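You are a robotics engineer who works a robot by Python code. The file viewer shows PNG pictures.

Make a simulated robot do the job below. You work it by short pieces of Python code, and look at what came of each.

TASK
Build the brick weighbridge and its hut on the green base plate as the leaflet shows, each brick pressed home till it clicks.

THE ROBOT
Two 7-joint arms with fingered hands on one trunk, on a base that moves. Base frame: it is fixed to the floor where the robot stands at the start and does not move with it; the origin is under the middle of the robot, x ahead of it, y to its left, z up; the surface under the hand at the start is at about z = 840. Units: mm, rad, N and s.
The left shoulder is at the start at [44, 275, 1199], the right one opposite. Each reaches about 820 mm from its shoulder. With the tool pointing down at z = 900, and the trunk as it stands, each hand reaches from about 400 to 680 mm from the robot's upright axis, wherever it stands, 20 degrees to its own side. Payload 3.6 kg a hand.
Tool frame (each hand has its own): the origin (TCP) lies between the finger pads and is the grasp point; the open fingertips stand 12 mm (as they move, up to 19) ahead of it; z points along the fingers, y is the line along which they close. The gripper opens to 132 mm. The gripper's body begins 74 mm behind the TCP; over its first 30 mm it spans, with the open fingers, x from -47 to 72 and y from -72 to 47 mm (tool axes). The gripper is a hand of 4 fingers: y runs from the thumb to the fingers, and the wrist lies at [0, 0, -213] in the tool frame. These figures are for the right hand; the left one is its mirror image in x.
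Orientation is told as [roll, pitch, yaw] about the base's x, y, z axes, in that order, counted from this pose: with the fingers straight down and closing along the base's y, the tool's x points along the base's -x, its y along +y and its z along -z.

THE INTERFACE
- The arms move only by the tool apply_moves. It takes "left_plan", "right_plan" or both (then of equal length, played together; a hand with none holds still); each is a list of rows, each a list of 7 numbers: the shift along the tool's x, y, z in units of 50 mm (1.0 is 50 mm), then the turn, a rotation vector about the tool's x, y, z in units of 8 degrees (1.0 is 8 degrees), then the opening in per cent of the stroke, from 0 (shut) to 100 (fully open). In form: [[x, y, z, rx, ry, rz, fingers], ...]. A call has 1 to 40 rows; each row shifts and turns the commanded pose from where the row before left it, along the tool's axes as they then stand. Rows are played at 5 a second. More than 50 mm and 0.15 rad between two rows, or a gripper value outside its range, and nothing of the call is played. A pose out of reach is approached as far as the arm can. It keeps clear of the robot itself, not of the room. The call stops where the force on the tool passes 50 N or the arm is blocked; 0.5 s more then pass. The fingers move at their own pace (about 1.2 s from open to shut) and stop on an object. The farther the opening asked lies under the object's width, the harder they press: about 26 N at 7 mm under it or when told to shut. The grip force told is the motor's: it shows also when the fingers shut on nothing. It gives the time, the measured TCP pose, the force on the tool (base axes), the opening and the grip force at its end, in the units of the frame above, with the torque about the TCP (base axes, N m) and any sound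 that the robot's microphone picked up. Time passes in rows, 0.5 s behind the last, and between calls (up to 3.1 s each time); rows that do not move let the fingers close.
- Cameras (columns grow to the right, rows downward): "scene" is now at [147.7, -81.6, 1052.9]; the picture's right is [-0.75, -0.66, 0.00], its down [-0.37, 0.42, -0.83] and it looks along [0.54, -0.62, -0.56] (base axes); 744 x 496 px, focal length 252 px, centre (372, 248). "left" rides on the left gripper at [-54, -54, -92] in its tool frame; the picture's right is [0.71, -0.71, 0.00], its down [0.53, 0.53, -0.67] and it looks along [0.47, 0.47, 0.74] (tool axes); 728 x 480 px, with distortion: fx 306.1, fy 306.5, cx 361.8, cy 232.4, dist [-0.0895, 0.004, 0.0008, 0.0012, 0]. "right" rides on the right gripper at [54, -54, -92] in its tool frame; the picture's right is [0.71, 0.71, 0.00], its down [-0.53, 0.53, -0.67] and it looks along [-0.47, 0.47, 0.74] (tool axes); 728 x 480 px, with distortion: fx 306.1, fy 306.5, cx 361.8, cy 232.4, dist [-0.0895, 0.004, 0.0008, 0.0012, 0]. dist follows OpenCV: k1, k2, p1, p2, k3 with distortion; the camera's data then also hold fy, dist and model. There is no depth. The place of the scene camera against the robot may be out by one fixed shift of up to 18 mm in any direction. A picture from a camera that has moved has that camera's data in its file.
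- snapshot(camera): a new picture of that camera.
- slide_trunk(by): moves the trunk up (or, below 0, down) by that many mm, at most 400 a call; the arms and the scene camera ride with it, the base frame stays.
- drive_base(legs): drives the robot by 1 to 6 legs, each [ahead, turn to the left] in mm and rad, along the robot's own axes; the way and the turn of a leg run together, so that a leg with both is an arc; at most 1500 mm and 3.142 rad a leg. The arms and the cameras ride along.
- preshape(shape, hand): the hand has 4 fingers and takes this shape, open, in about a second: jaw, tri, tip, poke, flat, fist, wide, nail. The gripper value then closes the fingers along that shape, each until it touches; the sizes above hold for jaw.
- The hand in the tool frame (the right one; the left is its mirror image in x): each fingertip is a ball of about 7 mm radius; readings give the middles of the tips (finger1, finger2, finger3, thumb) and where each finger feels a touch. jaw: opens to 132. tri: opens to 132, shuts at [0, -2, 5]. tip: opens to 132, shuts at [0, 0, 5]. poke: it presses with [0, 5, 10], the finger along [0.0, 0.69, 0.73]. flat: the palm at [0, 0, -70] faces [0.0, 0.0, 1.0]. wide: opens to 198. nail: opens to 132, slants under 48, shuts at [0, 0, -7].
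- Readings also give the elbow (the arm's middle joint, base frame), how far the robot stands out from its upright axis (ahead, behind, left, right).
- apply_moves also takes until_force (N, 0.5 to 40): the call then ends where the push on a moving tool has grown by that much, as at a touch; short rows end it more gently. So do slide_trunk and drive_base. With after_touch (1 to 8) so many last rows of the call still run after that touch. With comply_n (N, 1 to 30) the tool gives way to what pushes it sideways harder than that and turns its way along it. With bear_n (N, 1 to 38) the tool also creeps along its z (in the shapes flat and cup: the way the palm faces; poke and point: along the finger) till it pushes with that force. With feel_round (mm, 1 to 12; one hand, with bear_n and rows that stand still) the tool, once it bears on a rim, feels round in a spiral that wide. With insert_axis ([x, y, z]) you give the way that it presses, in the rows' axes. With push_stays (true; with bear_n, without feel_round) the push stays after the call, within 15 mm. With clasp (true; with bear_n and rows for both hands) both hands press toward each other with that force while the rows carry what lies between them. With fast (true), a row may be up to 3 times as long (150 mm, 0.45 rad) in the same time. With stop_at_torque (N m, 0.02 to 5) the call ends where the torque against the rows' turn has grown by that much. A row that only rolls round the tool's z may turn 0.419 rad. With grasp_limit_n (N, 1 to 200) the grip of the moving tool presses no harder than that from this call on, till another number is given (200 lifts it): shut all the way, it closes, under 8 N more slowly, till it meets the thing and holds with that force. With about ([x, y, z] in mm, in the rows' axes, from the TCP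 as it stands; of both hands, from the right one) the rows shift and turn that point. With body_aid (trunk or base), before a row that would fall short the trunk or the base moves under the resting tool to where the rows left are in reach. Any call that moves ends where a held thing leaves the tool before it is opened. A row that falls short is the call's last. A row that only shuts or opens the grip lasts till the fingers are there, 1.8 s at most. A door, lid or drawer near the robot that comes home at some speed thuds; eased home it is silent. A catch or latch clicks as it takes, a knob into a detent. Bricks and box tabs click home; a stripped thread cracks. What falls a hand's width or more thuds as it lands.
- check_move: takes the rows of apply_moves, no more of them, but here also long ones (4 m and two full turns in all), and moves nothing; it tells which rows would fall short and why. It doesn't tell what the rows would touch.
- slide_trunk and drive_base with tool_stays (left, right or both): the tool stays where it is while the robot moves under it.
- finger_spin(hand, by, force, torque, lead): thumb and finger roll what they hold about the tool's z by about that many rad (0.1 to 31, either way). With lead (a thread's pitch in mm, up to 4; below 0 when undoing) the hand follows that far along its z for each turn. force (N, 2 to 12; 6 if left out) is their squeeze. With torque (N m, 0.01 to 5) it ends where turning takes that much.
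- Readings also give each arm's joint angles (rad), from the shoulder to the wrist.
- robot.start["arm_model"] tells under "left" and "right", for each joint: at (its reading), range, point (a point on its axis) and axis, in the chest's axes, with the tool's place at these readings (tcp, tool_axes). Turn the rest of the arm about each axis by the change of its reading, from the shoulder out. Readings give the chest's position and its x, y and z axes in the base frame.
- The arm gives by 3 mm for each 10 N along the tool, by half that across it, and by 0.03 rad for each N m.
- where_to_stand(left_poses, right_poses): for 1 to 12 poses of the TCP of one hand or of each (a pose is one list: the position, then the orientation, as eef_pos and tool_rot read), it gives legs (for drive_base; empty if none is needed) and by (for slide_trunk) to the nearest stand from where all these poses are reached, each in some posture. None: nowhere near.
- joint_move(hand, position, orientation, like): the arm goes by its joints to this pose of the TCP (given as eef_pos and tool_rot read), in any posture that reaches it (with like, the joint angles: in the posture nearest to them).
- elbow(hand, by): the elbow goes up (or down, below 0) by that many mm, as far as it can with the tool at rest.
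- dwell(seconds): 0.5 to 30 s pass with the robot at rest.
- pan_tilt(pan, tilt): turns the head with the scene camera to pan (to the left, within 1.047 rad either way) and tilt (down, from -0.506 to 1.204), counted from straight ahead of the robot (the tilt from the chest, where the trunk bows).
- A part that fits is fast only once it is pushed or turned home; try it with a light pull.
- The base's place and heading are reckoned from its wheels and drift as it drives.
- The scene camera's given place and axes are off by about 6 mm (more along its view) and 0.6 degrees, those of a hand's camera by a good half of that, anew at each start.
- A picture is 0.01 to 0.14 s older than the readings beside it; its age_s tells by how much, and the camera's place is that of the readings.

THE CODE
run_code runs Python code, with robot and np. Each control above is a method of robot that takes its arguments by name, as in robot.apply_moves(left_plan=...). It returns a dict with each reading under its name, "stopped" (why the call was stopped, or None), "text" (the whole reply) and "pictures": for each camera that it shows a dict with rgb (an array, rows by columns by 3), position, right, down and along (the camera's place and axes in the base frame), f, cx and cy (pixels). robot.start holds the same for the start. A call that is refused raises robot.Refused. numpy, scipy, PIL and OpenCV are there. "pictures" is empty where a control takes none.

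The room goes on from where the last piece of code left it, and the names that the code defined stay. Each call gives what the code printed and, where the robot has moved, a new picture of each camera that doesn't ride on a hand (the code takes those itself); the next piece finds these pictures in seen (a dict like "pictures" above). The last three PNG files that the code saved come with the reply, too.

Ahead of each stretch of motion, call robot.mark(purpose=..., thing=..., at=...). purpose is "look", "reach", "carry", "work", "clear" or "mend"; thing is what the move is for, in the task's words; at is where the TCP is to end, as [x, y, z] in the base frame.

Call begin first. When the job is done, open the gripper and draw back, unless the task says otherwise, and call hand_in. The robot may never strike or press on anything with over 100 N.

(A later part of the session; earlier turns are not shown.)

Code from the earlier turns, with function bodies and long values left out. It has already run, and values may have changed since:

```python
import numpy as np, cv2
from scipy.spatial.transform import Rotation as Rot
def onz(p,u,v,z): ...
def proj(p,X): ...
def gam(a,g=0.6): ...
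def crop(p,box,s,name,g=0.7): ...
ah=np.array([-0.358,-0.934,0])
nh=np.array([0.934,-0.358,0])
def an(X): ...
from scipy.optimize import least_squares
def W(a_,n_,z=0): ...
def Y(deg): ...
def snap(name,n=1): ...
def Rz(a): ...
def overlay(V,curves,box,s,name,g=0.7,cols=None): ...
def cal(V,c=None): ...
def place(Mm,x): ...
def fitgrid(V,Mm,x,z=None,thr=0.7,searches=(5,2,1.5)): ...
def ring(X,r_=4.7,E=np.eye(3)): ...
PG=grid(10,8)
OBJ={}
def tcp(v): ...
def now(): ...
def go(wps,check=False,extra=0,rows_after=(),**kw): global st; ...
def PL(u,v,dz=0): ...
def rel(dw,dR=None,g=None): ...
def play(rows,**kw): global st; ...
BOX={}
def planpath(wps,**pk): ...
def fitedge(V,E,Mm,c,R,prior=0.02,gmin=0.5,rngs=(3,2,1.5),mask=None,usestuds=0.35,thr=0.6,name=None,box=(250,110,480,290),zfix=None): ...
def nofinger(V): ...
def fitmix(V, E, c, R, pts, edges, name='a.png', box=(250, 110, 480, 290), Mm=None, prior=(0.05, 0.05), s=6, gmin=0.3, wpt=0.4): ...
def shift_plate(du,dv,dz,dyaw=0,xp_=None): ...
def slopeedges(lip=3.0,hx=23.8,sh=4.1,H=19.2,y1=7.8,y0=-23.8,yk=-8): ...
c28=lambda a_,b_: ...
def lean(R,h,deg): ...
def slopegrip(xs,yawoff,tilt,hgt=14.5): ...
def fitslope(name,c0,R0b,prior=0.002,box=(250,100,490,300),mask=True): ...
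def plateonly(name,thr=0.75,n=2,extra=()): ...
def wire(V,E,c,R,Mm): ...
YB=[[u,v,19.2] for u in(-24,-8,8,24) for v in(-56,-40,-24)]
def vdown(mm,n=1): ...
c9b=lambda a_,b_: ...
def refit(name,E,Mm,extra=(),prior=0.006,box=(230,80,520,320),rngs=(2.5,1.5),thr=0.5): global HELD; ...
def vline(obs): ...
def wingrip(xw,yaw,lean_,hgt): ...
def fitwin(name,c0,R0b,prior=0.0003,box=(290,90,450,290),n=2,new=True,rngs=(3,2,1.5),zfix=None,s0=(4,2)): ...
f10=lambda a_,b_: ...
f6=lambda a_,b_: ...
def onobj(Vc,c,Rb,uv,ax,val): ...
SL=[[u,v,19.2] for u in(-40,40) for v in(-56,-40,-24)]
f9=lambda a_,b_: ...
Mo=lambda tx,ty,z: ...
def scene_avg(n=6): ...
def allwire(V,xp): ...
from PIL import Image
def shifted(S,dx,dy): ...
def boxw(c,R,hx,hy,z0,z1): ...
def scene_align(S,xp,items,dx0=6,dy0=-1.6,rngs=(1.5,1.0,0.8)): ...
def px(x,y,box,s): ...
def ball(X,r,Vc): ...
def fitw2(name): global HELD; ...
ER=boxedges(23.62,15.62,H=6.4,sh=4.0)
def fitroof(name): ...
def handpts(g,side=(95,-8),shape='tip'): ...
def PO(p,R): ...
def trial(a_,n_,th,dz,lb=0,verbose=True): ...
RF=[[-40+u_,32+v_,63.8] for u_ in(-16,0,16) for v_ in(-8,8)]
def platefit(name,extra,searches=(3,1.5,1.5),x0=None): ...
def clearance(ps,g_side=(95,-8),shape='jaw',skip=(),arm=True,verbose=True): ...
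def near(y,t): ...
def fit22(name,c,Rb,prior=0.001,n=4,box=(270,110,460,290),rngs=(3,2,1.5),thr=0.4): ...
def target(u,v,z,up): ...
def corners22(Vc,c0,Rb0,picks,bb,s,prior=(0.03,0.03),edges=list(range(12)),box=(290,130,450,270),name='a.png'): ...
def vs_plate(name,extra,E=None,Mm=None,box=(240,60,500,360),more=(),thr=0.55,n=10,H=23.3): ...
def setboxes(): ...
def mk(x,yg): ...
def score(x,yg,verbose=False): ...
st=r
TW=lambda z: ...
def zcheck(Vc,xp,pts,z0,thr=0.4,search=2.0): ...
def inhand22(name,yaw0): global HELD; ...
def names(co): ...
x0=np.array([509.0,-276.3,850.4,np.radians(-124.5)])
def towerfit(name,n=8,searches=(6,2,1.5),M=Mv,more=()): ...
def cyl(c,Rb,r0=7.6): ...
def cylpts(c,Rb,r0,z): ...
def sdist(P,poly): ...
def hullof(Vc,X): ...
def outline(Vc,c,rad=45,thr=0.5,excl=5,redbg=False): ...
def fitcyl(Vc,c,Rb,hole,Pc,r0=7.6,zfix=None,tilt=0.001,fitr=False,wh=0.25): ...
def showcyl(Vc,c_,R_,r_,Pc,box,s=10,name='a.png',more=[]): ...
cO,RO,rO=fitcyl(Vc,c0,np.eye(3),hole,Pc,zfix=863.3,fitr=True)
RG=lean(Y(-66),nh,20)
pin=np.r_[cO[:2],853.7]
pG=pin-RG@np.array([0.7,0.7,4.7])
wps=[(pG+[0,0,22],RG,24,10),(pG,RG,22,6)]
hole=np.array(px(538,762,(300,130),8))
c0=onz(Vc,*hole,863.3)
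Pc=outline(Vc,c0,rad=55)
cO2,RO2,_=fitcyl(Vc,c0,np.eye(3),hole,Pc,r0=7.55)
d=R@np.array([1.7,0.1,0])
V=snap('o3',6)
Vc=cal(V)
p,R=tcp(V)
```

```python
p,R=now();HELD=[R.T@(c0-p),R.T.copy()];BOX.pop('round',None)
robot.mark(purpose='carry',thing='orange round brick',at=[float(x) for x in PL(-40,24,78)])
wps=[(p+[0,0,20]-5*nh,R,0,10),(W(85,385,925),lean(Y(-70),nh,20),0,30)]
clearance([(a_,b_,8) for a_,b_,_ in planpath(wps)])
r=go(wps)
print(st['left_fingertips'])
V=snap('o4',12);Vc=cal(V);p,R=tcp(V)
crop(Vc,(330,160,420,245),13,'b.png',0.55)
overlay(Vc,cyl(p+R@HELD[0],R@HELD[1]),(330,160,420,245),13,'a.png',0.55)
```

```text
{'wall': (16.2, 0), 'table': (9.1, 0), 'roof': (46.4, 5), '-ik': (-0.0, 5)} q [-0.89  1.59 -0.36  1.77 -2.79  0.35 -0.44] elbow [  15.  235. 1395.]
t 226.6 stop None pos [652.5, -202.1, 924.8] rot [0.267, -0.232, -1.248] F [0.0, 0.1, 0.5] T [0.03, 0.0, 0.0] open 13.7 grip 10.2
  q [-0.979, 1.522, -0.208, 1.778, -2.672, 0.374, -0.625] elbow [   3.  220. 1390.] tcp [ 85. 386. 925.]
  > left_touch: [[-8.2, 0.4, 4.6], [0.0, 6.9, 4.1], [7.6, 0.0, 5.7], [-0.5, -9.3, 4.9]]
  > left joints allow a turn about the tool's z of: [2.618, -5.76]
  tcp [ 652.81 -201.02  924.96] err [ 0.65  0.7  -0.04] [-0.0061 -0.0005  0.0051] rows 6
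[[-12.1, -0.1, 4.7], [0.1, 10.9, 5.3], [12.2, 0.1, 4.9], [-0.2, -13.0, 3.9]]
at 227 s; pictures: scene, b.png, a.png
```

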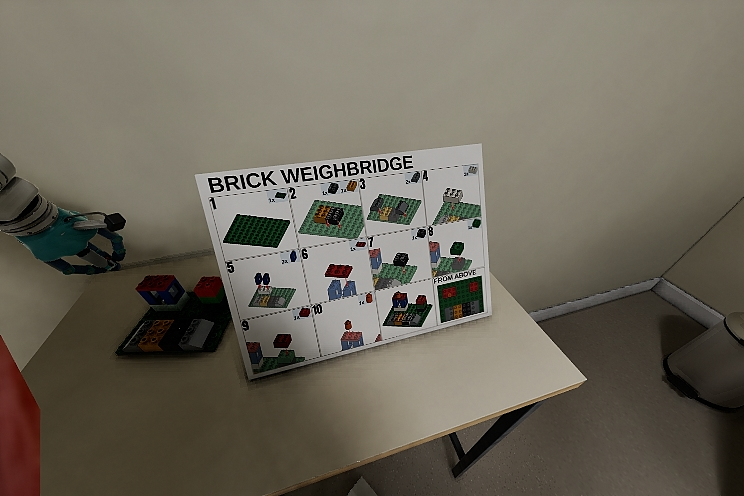

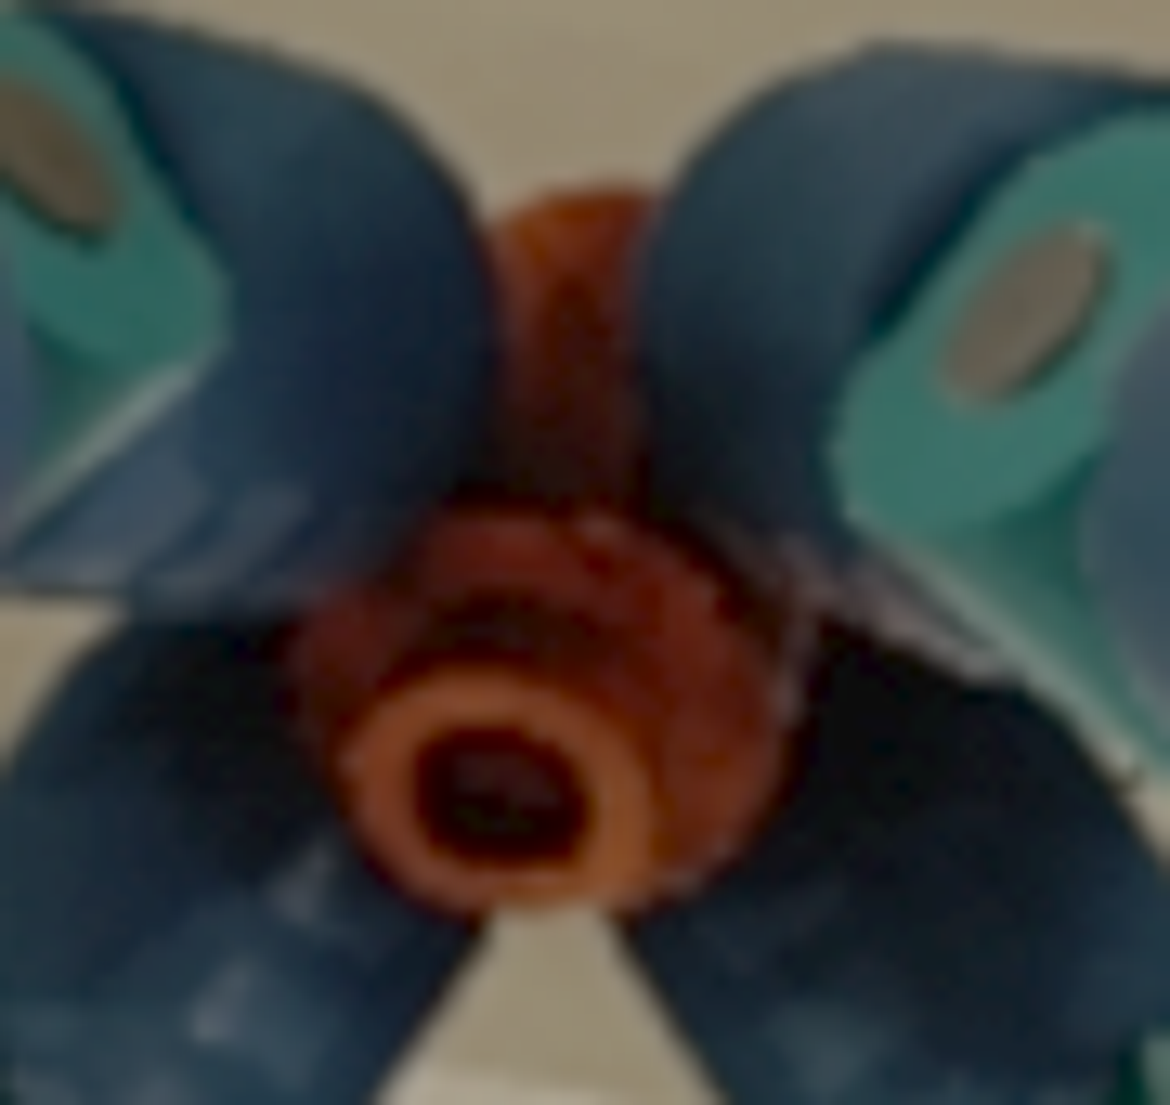

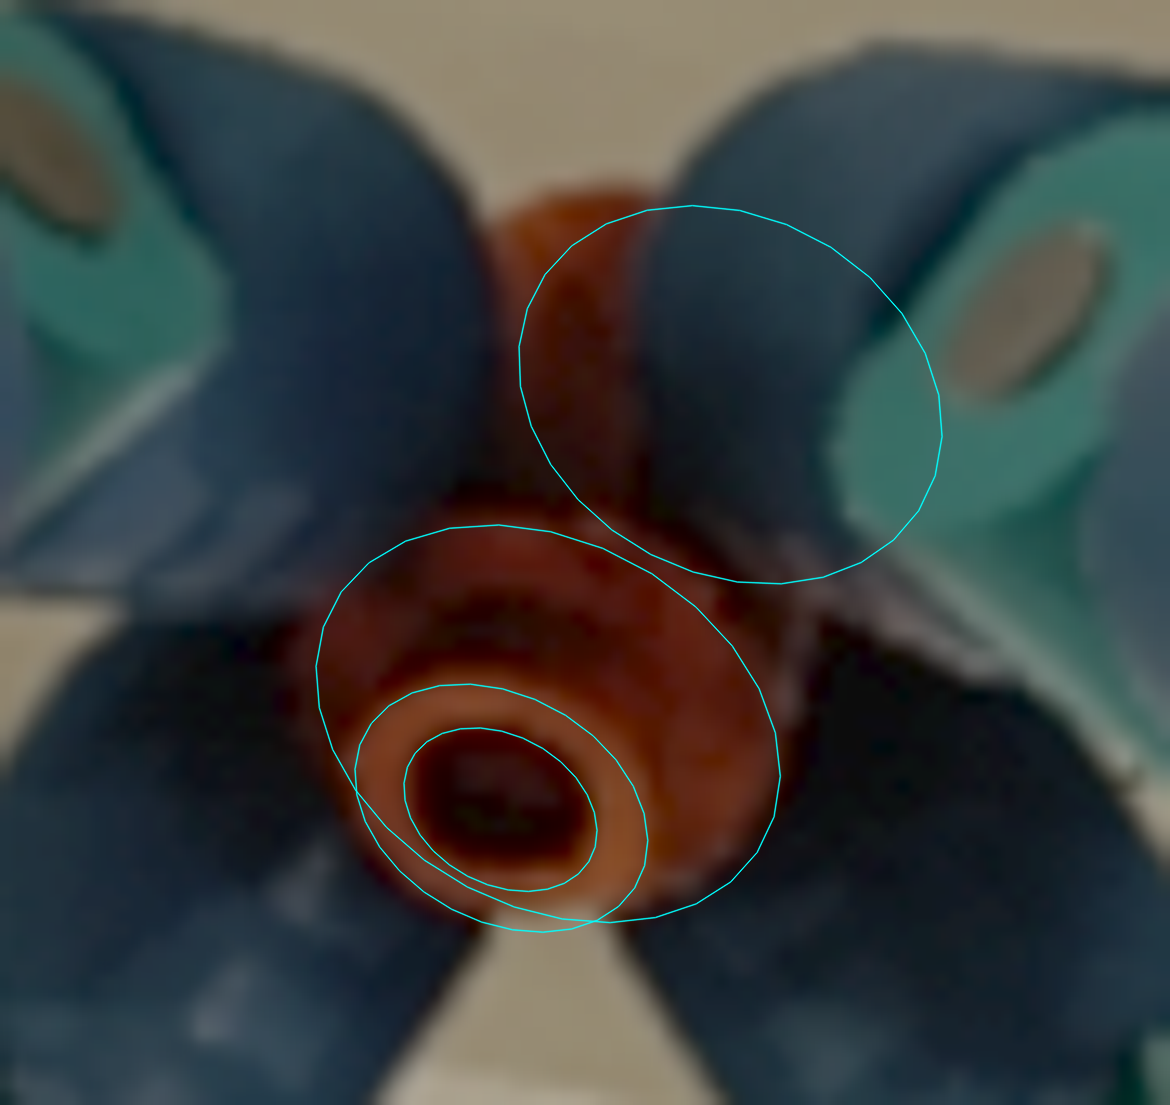

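```python
def fitround(Vc,p,R,bb,s,hole,studr,topr,botr,side=(),ctr=(1.1,0.0),wc=0.5,r0=7.7,H0=None):
    H0=HELD if H0 is None else H0
    P=lambda L:np.array([px(x,y,bb,s) for x,y in L])
    def mod(y):return H0[0]+y[:3],Rot.from_rotvec([y[3],y[4],0]).as_matrix()@H0[1]
    def f(y):
        ct,Rt=mod(y);c_,R_=p+R@ct,R@Rt;out=[(proj(Vc,[c_])[0]-P([hole])[0])/0.3]
        for L,r_,z_,w_ in((studr,4.7+y[6],0,0.6),(topr,r0+y[5],-4.1,0.7),(botr,r0+y[5],-23.3,0.4)):
            if len(L):out.append(sdist(P(L),hullof(Vc,cylpts(c_,R_,r_,z_)))/w_)
        if len(side):out.append(sdist(P(side),hullof(Vc,np.vstack([cylpts(c_,R_,r0+y[5],-4.1),cylpts(c_,R_,r0+y[5],-23.3)])))/0.6)
        ax=Rt[:,2];X=ct+ax*(4.8-ct[2])/ax[2];out+=[(X[:2]-ctr)/wc,[y[5]/0.15,y[6]/0.15]]
        return np.concatenate(out)
    s_=least_squares(f,np.zeros(7),loss='soft_l1',x_scale=[1,1,1,.05,.05,1,1]);ct,Rt=mod(s_.x)
    cov=np.linalg.inv(s_.jac.T@s_.jac);ax=Rt[:,2]
    print('top in tool',ct.round(2),'foot',(ct-23.3*ax).round(2),'tilt to tool',np.degrees(np.arccos(-ax[2])).round(1),'axis world',(R@ax).round(3),'dr',s_.x[5:].round(2),'sd',np.sqrt(np.diag(cov)).round(2),'rms',np.sqrt(np.mean(s_.fun**2)).round(2))
    return [ct,Rt]
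bb=(330,160)
args=((501,796),[(343,770),(400,690),(480,668),(580,700),(655,810),(620,885),(540,910)],[(300,640),(430,520),(520,505),(600,520),(700,575),(770,680),(780,750),(740,850),(690,888)],[(490,225),(545,192),(600,180),(660,188)],[(815,610),(800,715)])
Hn=fitround(Vc,p,R,bb,13,*args);fitround(Vc,p,R,bb,13,*args,wc=5)
overlay(Vc,cyl(p+R@Hn[0],R@Hn[1],7.7),(330,160,420,245),13,'a.png',0.55)
```

```text
top in tool [-0.96  1.71 -5.13] foot [ 2.95 -1.75 17.58] tilt to tool 12.9 axis world [-0.128  0.022  0.992] dr [ 0.03 -0.03] sd [0.44 0.41 0.75 0.02 0.01 0.1  0.1 ] rms 0.53
top in tool [-0.94  1.73 -5.09] foot [ 2.95 -1.67 17.63] tilt to tool 12.8 axis world [-0.13   0.022  0.991] dr [ 0.03 -0.03] sd [0.98 0.9  1.65 0.02 0.01 0.13 0.11] rms 0.51
at 227 s; pictures: a.png
```

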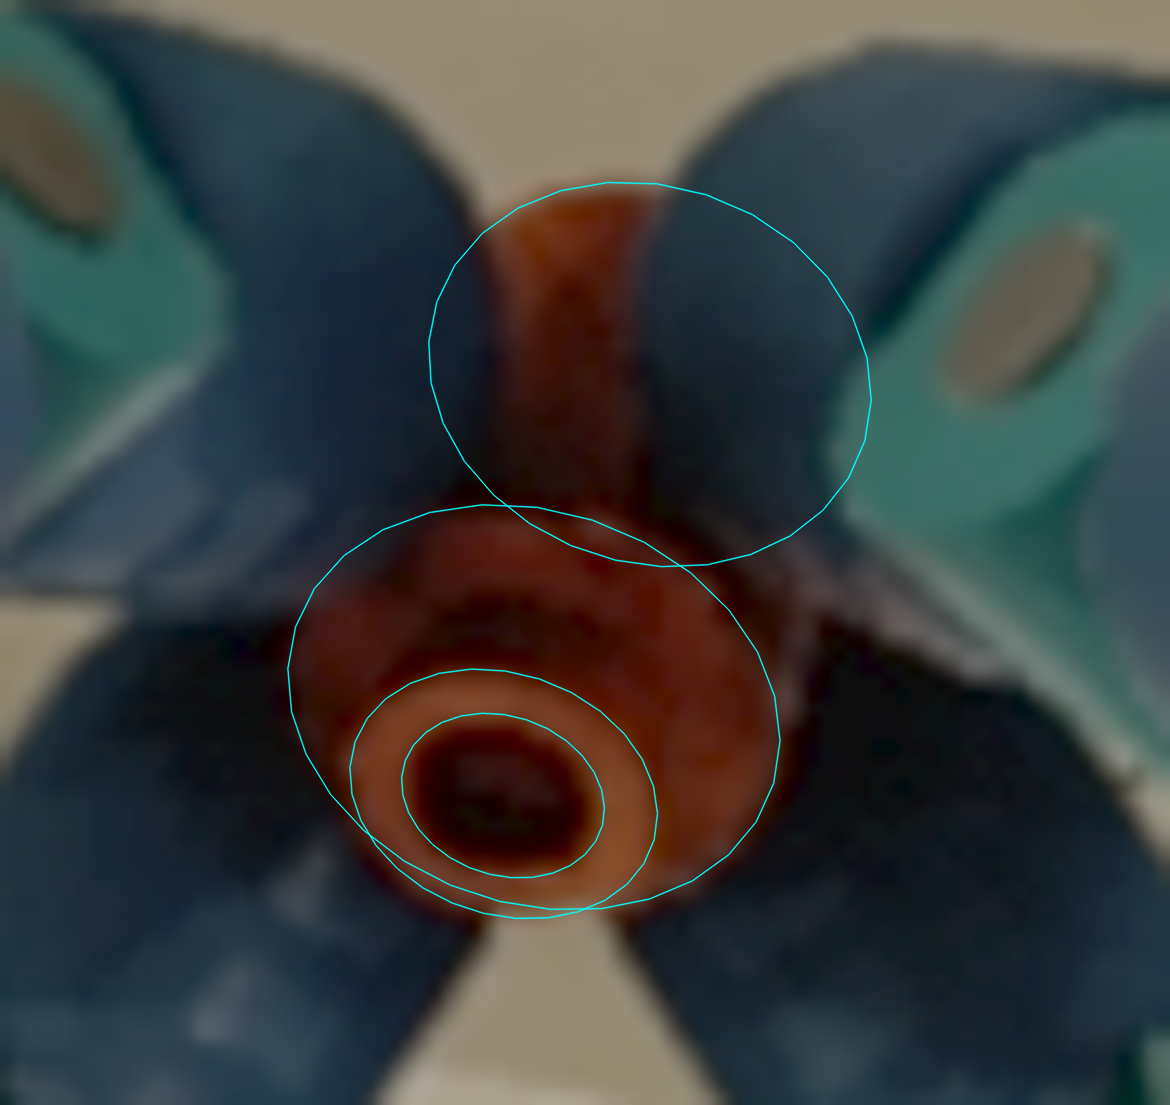

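```python
HELD=Hn
def upright(R0_):
    a_=R0_@HELD[1][:,2];ax=np.cross(a_,[0,0,1.]);s_=np.linalg.norm(ax)
    return Rot.from_rotvec(ax/s_*np.arctan2(s_,a_[2])).as_matrix()@R0_
RTt=upright(Y(-79));cT=PL(-40,24,83.0);pT=cT+[0,0,9]-RTt@HELD[0]
print(an(pT),(Rz(OBJ['plate'][3]).T@RTt[:,2]).round(2))
wps=[(W(125,345,948),upright(Y(-75)),0),(pT+[0,0,11]-3*ah,RTt,0,25),(pT,RTt,0,8)]
b_=clearance([(a_,b2,8) for a_,b2,_ in planpath(wps)])
r=go(wps,extra=1)
def roundfit_plate(name,n=8,box=(250,60,500,300)):
    V=snap(name,n);Vc=cal(V);p,R=tcp(V);c=p+R@HELD[0];Rb=R@HELD[1]
    M=np.array([m for m in PG if not ((-64<m[0]<-16 and 16<m[1]<48) or (32<m[0]<64 and 16<m[1]<48) or (-64<m[0]<64 and m[1]<-16))]+[list(a_) for a_ in YB[:6]]+[list(a_) for a_ in SL]+RF+TW(57.6),float)
    xp,uv,ok,e=fitgrid(Vc,M,x0,thr=0.72,searches=(5,2,1.5));Rp=Rz(xp[3]);OBJ['plate']=xp.copy()
    print('plate',xp[:3].round(2),np.degrees(xp[3]).round(2),ok.sum(),e[ok].mean().round(2),'top',(Rp.T@(c-xp[:3])).round(2),'foot',(Rp.T@(c-23.3*Rb[:,2]-xp[:3])).round(2))
    cv=[ring(X_,3.1) for X_ in place(M[ok],xp)]+wire(Vc,ER,xp[:3]+Rp@[-40,32,63.8],Rp,np.zeros((0,3)))+[ring(xp[:3]+Rp@[-40,24,63.8])];w2=cyl(c,Rb,7.7)
    overlay(Vc,cv+w2,box,4.5,'a.png',0.55,cols=[(0,255,255)]*len(cv)+[(255,255,0)]*len(w2));return Vc,xp,c,Rb
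Vc,xp,c,Rb=roundfit_plate('o5')
Image.fromarray(gam(Vc['rgb'],0.7)).resize((1092,720),Image.LANCZOS).save('b.png')
```

```text
[174. 310. 937.] [ 0.01  0.22 -0.97]
{'roof': (8.6, 6), '-ik': (-0.0, 6)} q [-0.89  1.59 -0.27  2.07 -2.63  0.55 -0.67] elbow [  18.  239. 1395.]
t 228.7 stop None pos [549.7, -259.0, 937.7] rot [0.15, -0.166, -1.397] F [-0.3, 0.0, 0.1] T [-0.03, 0.02, 0.0] open 13.7 grip 10.0
  q [-0.867, 1.573, -0.283, 2.066, -2.62, 0.559, -0.702] elbow [  15.  239. 1393.] tcp [175. 310. 938.]
  > left_touch: [[-8.4, 0.3, 3.9], [0.1, 6.4, 4.3], [8.5, -0.2, 4.8], [-0.1, -8.9, 4.1]]
  > left joints allow a turn about the tool's z of: [2.618, -5.585]
  tcp [ 549.7  -258.97  937.24] err [-0.77 -1.14  0.16] [ 0.0024  0.0017 -0.0031] rows 8
plate [ 510.98 -279.02  850.  ] -124.22 28 0.25 top [-38.96  21.44  92.66] foot [-38.98  21.38  69.36]
at 229 s; pictures: scene, a.png, b.png
```

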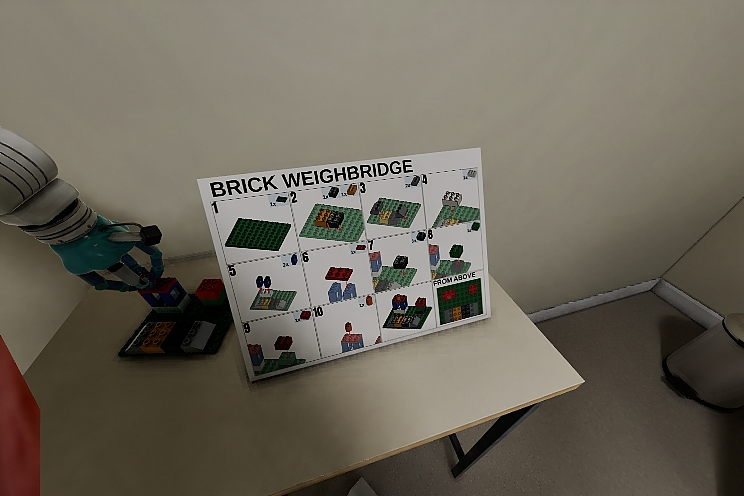

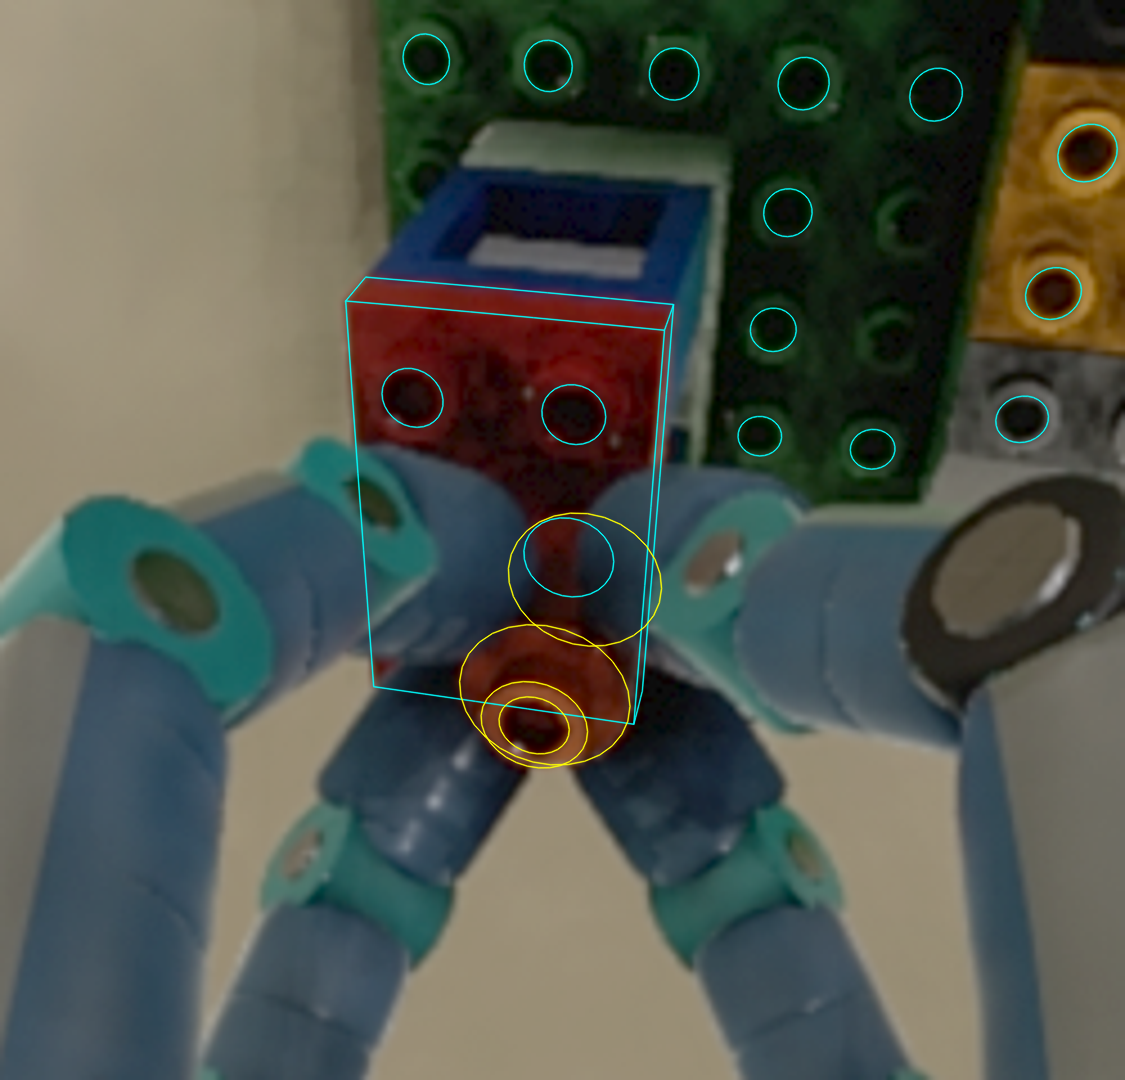

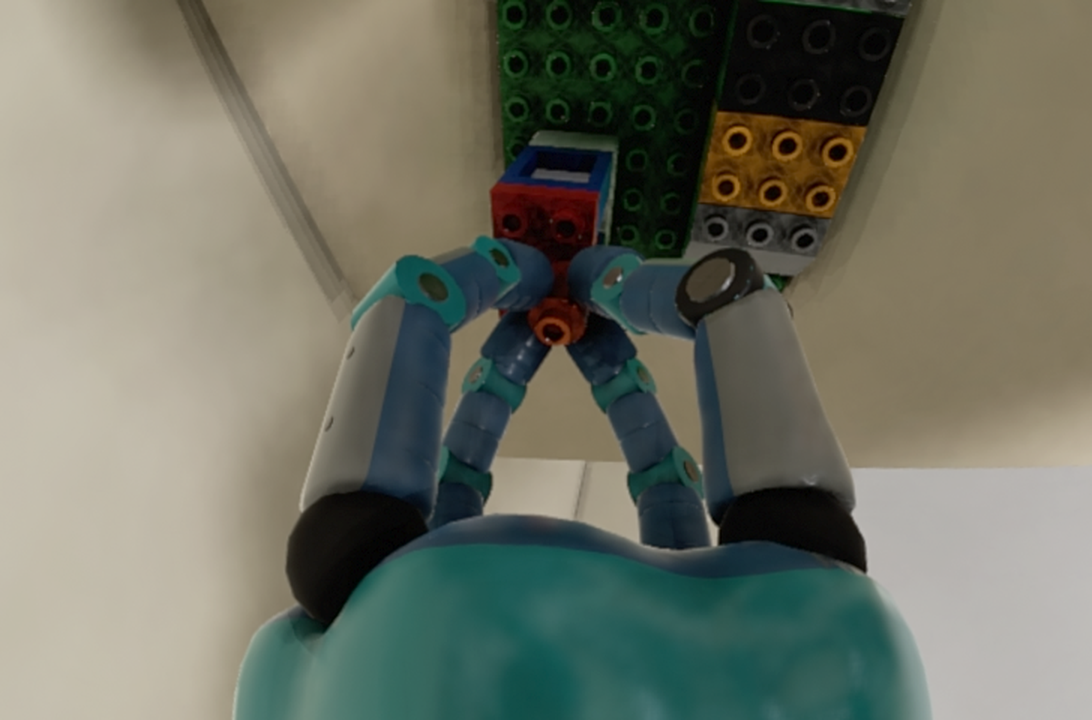

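```python
robot.mark(purpose='work',thing='orange round brick',at=[float(x) for x in pT+[0,0,-9]])
play([shift_plate(-1.0,2.6,-3.8),[0,0,0,0,0,0,0]])
x0=OBJ['plate'].copy()
Vc,xp,c,Rb=roundfit_plate('o6')
overlay(Vc,cyl(c,Rb,7.7),(330,160,420,245),13,'b.png',0.5)
```

```text
t 229.6 stop None pos [554.2, -257.5, 932.7] rot [0.15, -0.166, -1.397] F [-1.3, -0.2, 0.5] T [0.0, -0.01, 0.01] open 13.8 grip 10.4
  q [-0.845, 1.564, -0.302, 2.049, -2.611, 0.553, -0.719] elbow [  15.  238. 1392.] tcp [172. 314. 933.]
  > left_touch: [[-8.0, 0.7, 4.1], [-0.3, 7.3, 3.9], [7.8, -0.7, 5.5], [-0.5, -9.6, 5.4]]
  > left joints allow a turn about the tool's z of: [2.618, -5.585]
plate [ 512.29 -278.53  851.37] -124.18 21 0.18 top [-40.29  23.98  88.94] foot [-40.37  23.92  65.64]
at 230 s; pictures: scene, a.png, b.png
```

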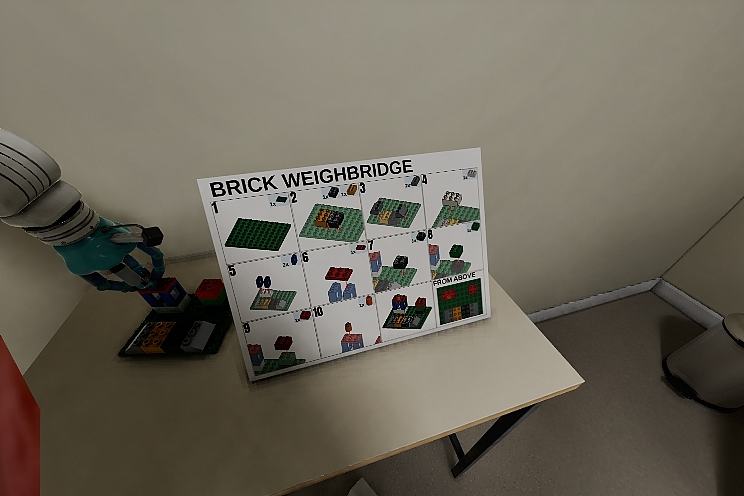

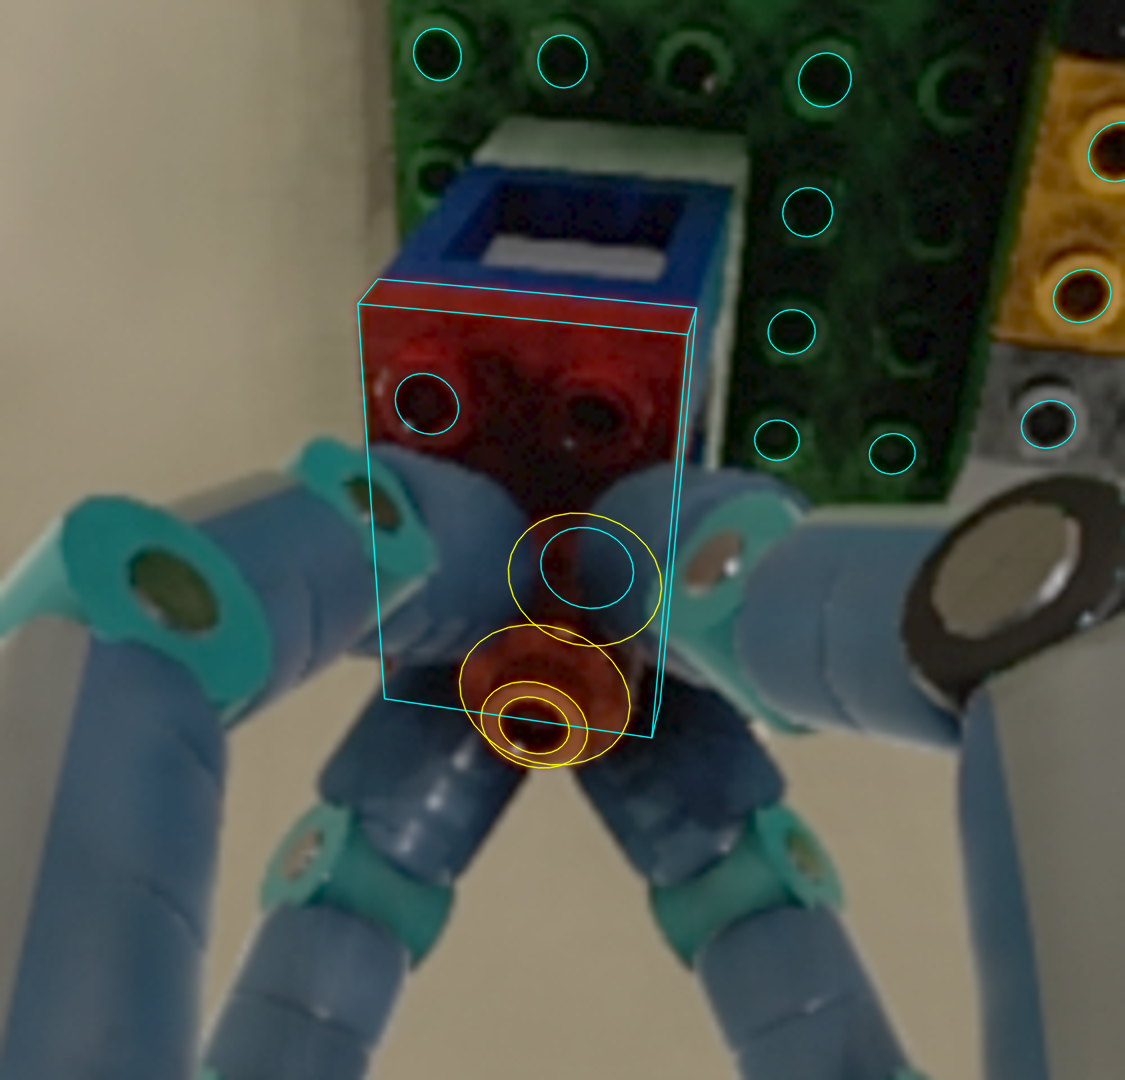

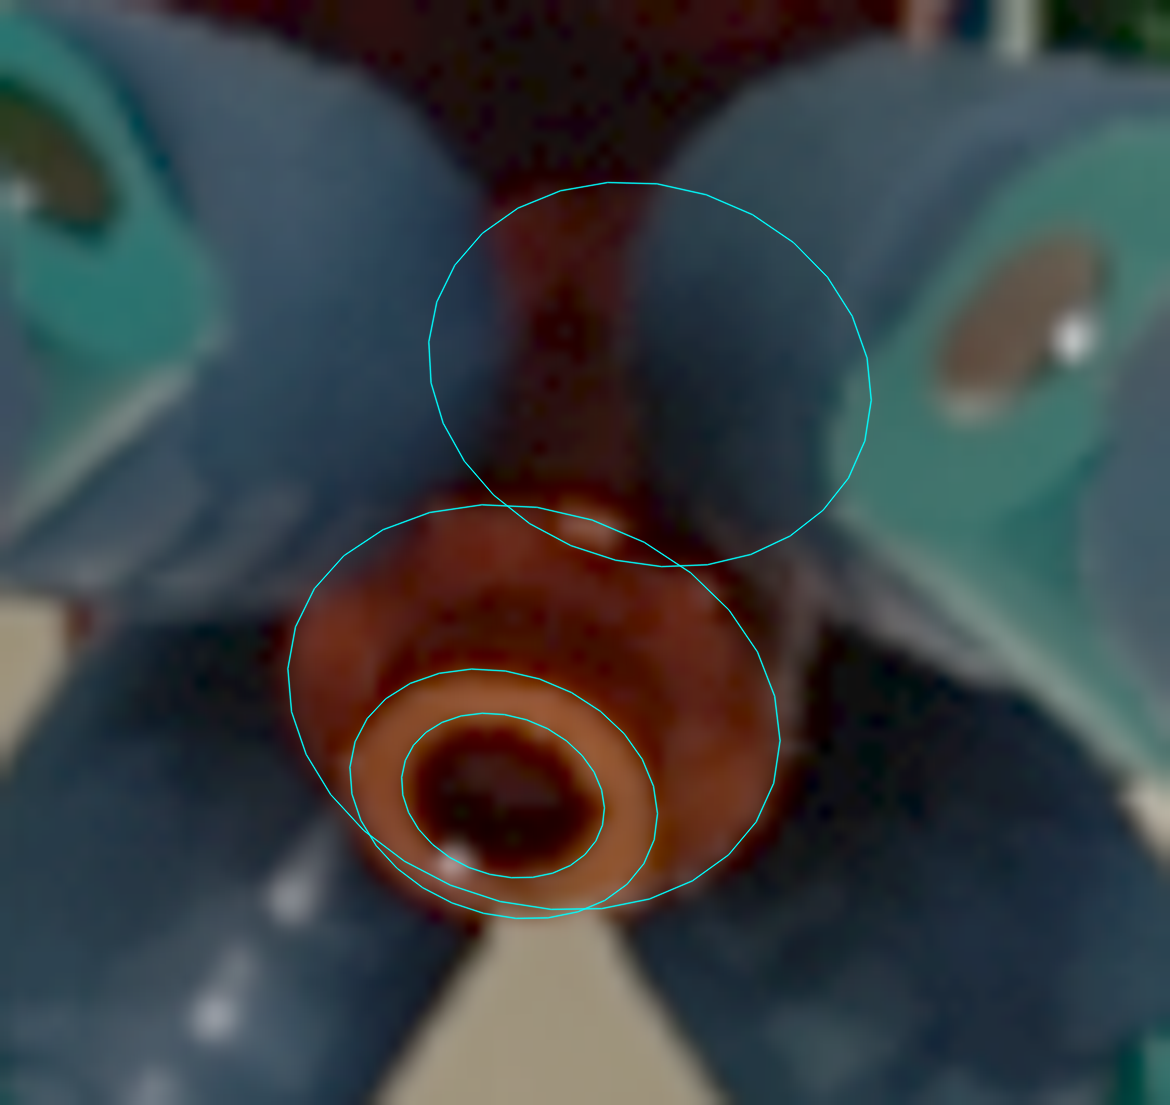

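```python
r=play([shift_plate(0.3,0.05,-1.0)]+vdown(1.2,13),until_force=14)
print(st['left_fingertips'])
x0=OBJ['plate'].copy()
Vc,xp,c,Rb=roundfit_plate('o7');Rp=Rz(xp[3])
overlay(Vc,cyl(xp[:3]+Rp@[-40,24,83.0],np.eye(3),7.7),(330,160,420,245),13,'b.png',0.5)
```

```text
t 232.4 stop stopped in row 11 (left hand): the force on the tool changed by as much as was asked; the commanded pose now lies on the row's line, as far along as the tool got pos [551.8, -258.0, 927.0] rot [0.15, -0.166, -1.397] F [0.3, 0.9, 5.3] T [0.02, 0.01, 0.0] open 14.9 grip 10.4
  q [-0.81, 1.536, -0.33, 2.032, -2.609, 0.564, -0.744] elbow [  11.  235. 1382.] tcp [174. 312. 927.]
  > left_touch: [[-7.9, 0.4, 3.5], [0.7, 8.0, 4.2], [7.6, -0.2, 5.1], [-0.3, -7.9, 4.7]]
  > left joints allow a turn about the tool's z of: [2.618, -5.585]
  > heard: click
  > stopped in row 11 (left hand): the force on the tool changed by as much as was asked; the commanded pose now lies on the row's line, as far along as the tool got
[[-12.1, -0.1, 4.7], [-0.7, 11.8, 5.7], [11.4, 0.0, 3.7], [0.6, -12.0, 3.8]]
plate [ 510.88 -278.05  850.55] -124.09 26 0.3 top [-39.82  23.61  82.24] foot [-39.88  23.59  58.94]
at 232 s; pictures: scene, a.png, b.png
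```

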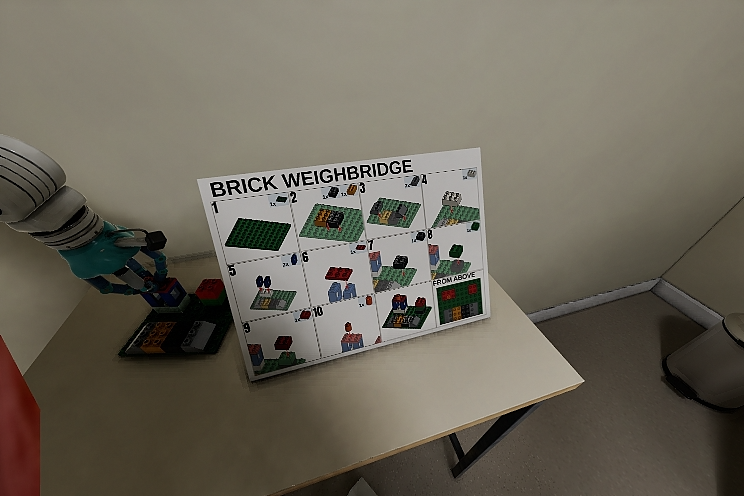

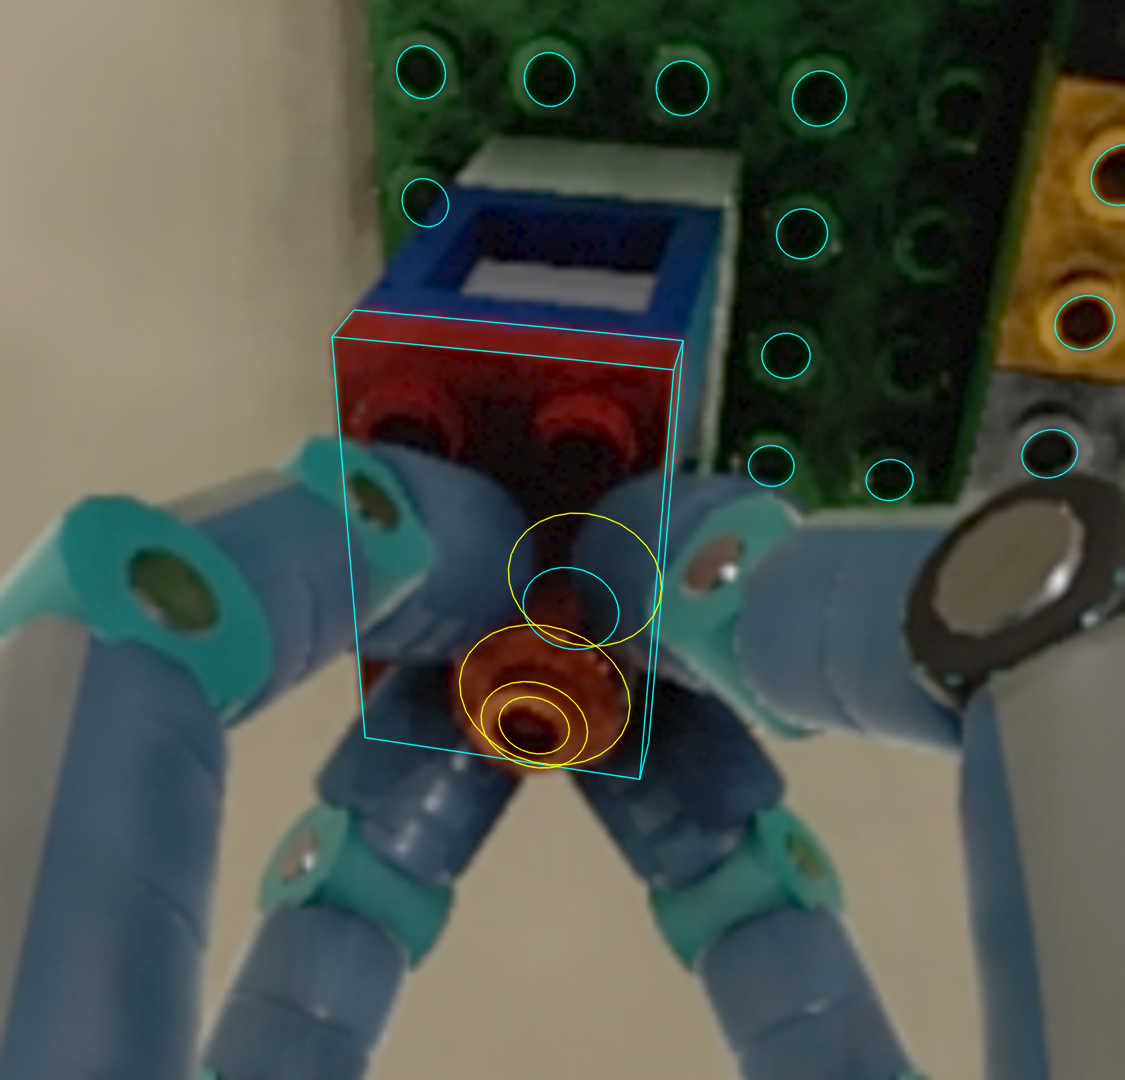

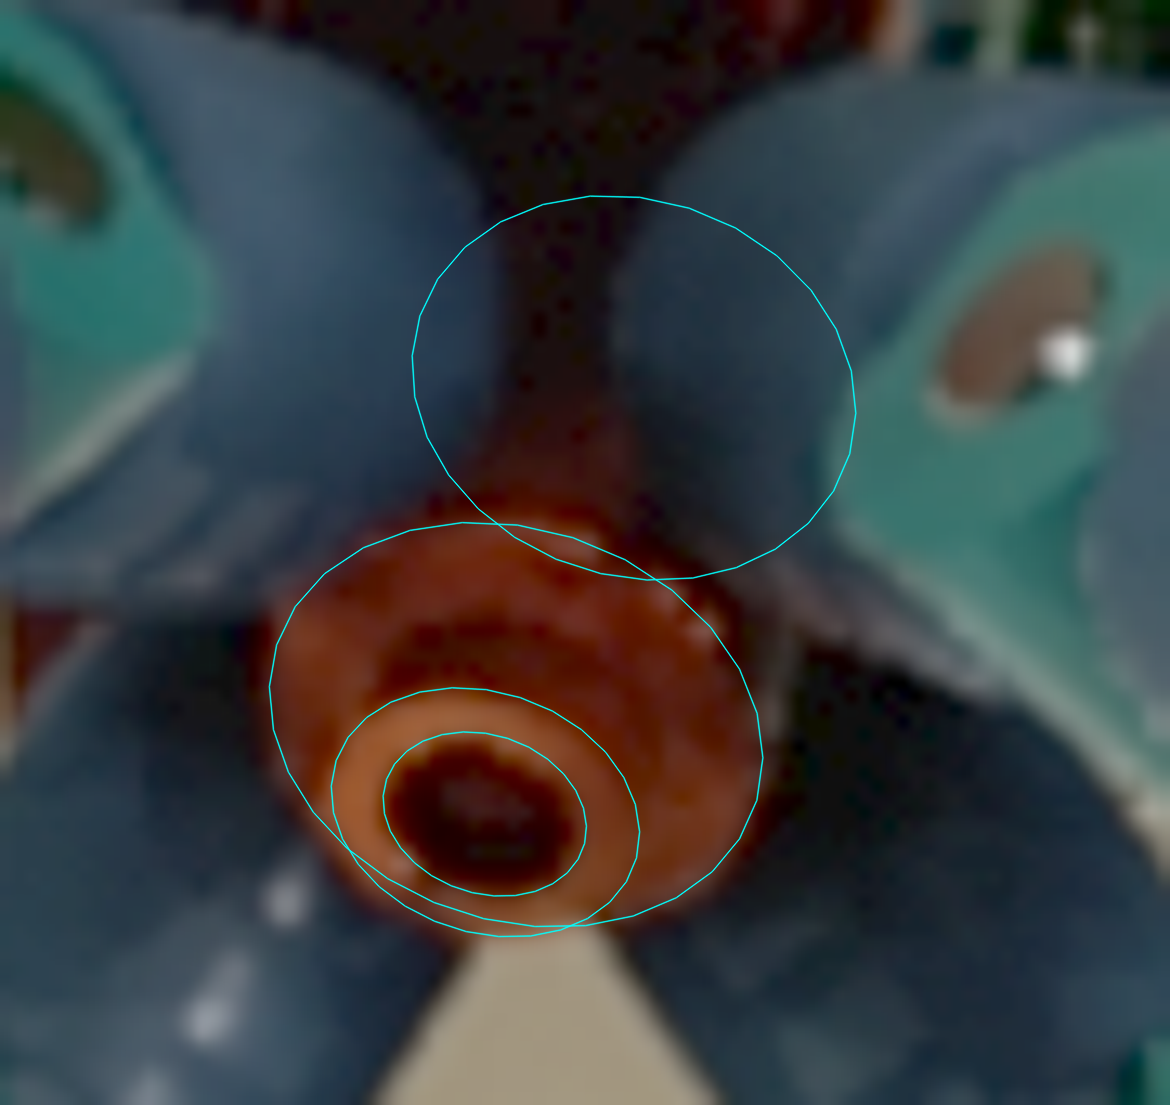

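```python
p,R=now()
robot.mark(purpose='clear',thing='orange round brick',at=[float(x) for x in W(140,215,1020)])
play([rel([0,0,1.4],g=0),[0,0,0,0,0,0,26]])
p,R=now()
BOX['round']=(PL(-40,24),0,8,8,934)
wps=[(p+[0,0,30],R,32,12),(W(160,285,995),lean(Y(-76),nh,6),85,25)]
clearance(planpath(wps)[2:])
r=go(wps,extra=1)
Vc=cal(snap('f1',10))
M=np.array([m for m in PG if not ((-64<m[0]<-16 and 16<m[1]<48) or (32<m[0]<64 and 16<m[1]<48) or (-64<m[0]<64 and m[1]<-16))],float)
xp,uv,ok,e=fitgrid(Vc,np.vstack([M,np.array(YB[:6],float)]),OBJ['plate'],thr=0.72,searches=(4,2,1.5));Rp=Rz(xp[3]);print(xp,ok.sum(),e[ok].mean())
for nm,P_,z_ in [('yellow',YB[:6],19.2),('black 2x3',YB[6:],19.2),('slopes',SL,19.2),('roof',[m for m in RF if m[:2]!=[-40,24]],63.8),('tower',TW(57.6),57.6),('round',[[-40,24,83.0]],83.0)]:
    print(nm,end=': ')
    try:zcheck(Vc,xp,P_,z_,thr=0.65,search=1.5)
    except Exception as e_:print('not in view')
Image.fromarray(gam(Vc['rgb'],0.6)).crop((150,0,620,310)).resize((1410,930),Image.LANCZOS).save('a.png')
```

```text
t 233.9 stop None pos [551.8, -258.4, 926.8] rot [0.15, -0.166, -1.397] F [-0.1, 0.2, -0.5] T [-0.01, -0.02, -0.01] open 34.3 grip 0.1
  q [-0.812, 1.534, -0.328, 2.033, -2.609, 0.565, -0.742] elbow [  15.  233. 1381.] tcp [174. 312. 927.]
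  > left joints allow a turn about the tool's z of: [2.618, -5.585]
{'roof': (24.5, 0), 'round': (13.6, 0), '-ik': (-0.2, 2)} q [-1.12  1.16  0.33  2.2  -2.19  1.01 -1.33] elbow [ -51.  139. 1361.]
t 236.2 stop None pos [534.5, -234.9, 994.3] rot [0.089, -0.061, -1.333] F [-0.5, 0.7, 0.4] T [-0.01, -0.01, -0.01] open 112.1 grip 0.0
  q [-0.654, 2.037, -0.712, 2.234, -2.822, 0.344, -0.113] elbow [ 105.  283. 1492.] tcp [158. 287. 994.]
  > left joints allow a turn about the tool's z of: [2.967, -3.316]
  tcp [ 532.42 -235.3   994.75] err [ 0.51  0.67 -0.25] [ 0.0005 -0.0031 -0.0035] rows 7
[ 510.03292483 -278.33350353  850.0796054    -2.16733924] 18 0.22557779118169607
yellow: height 19.32 of 19.2 n 6 res 0.2 [0.92 0.92 0.93 0.91 0.94 0.91]
black 2x3: height 19.97 of 19.2 n 3 res 0.3 [0.84 0.8  0.83 0.   0.   0.  ]
slopes: height 19.18 of 19.2 n 3 res 0.19 [0.89 0.92 0.91 0.   0.   0.  ]
roof: height 64.24 of 63.8 n 4 res 0.38 [0.64 0.92 0.82 0.91 0.9 ]
tower: not in view
round: height 83.56 of 83.0 n 1 res 0.25 [0.96]
at 236 s; pictures: scene, a.png
```

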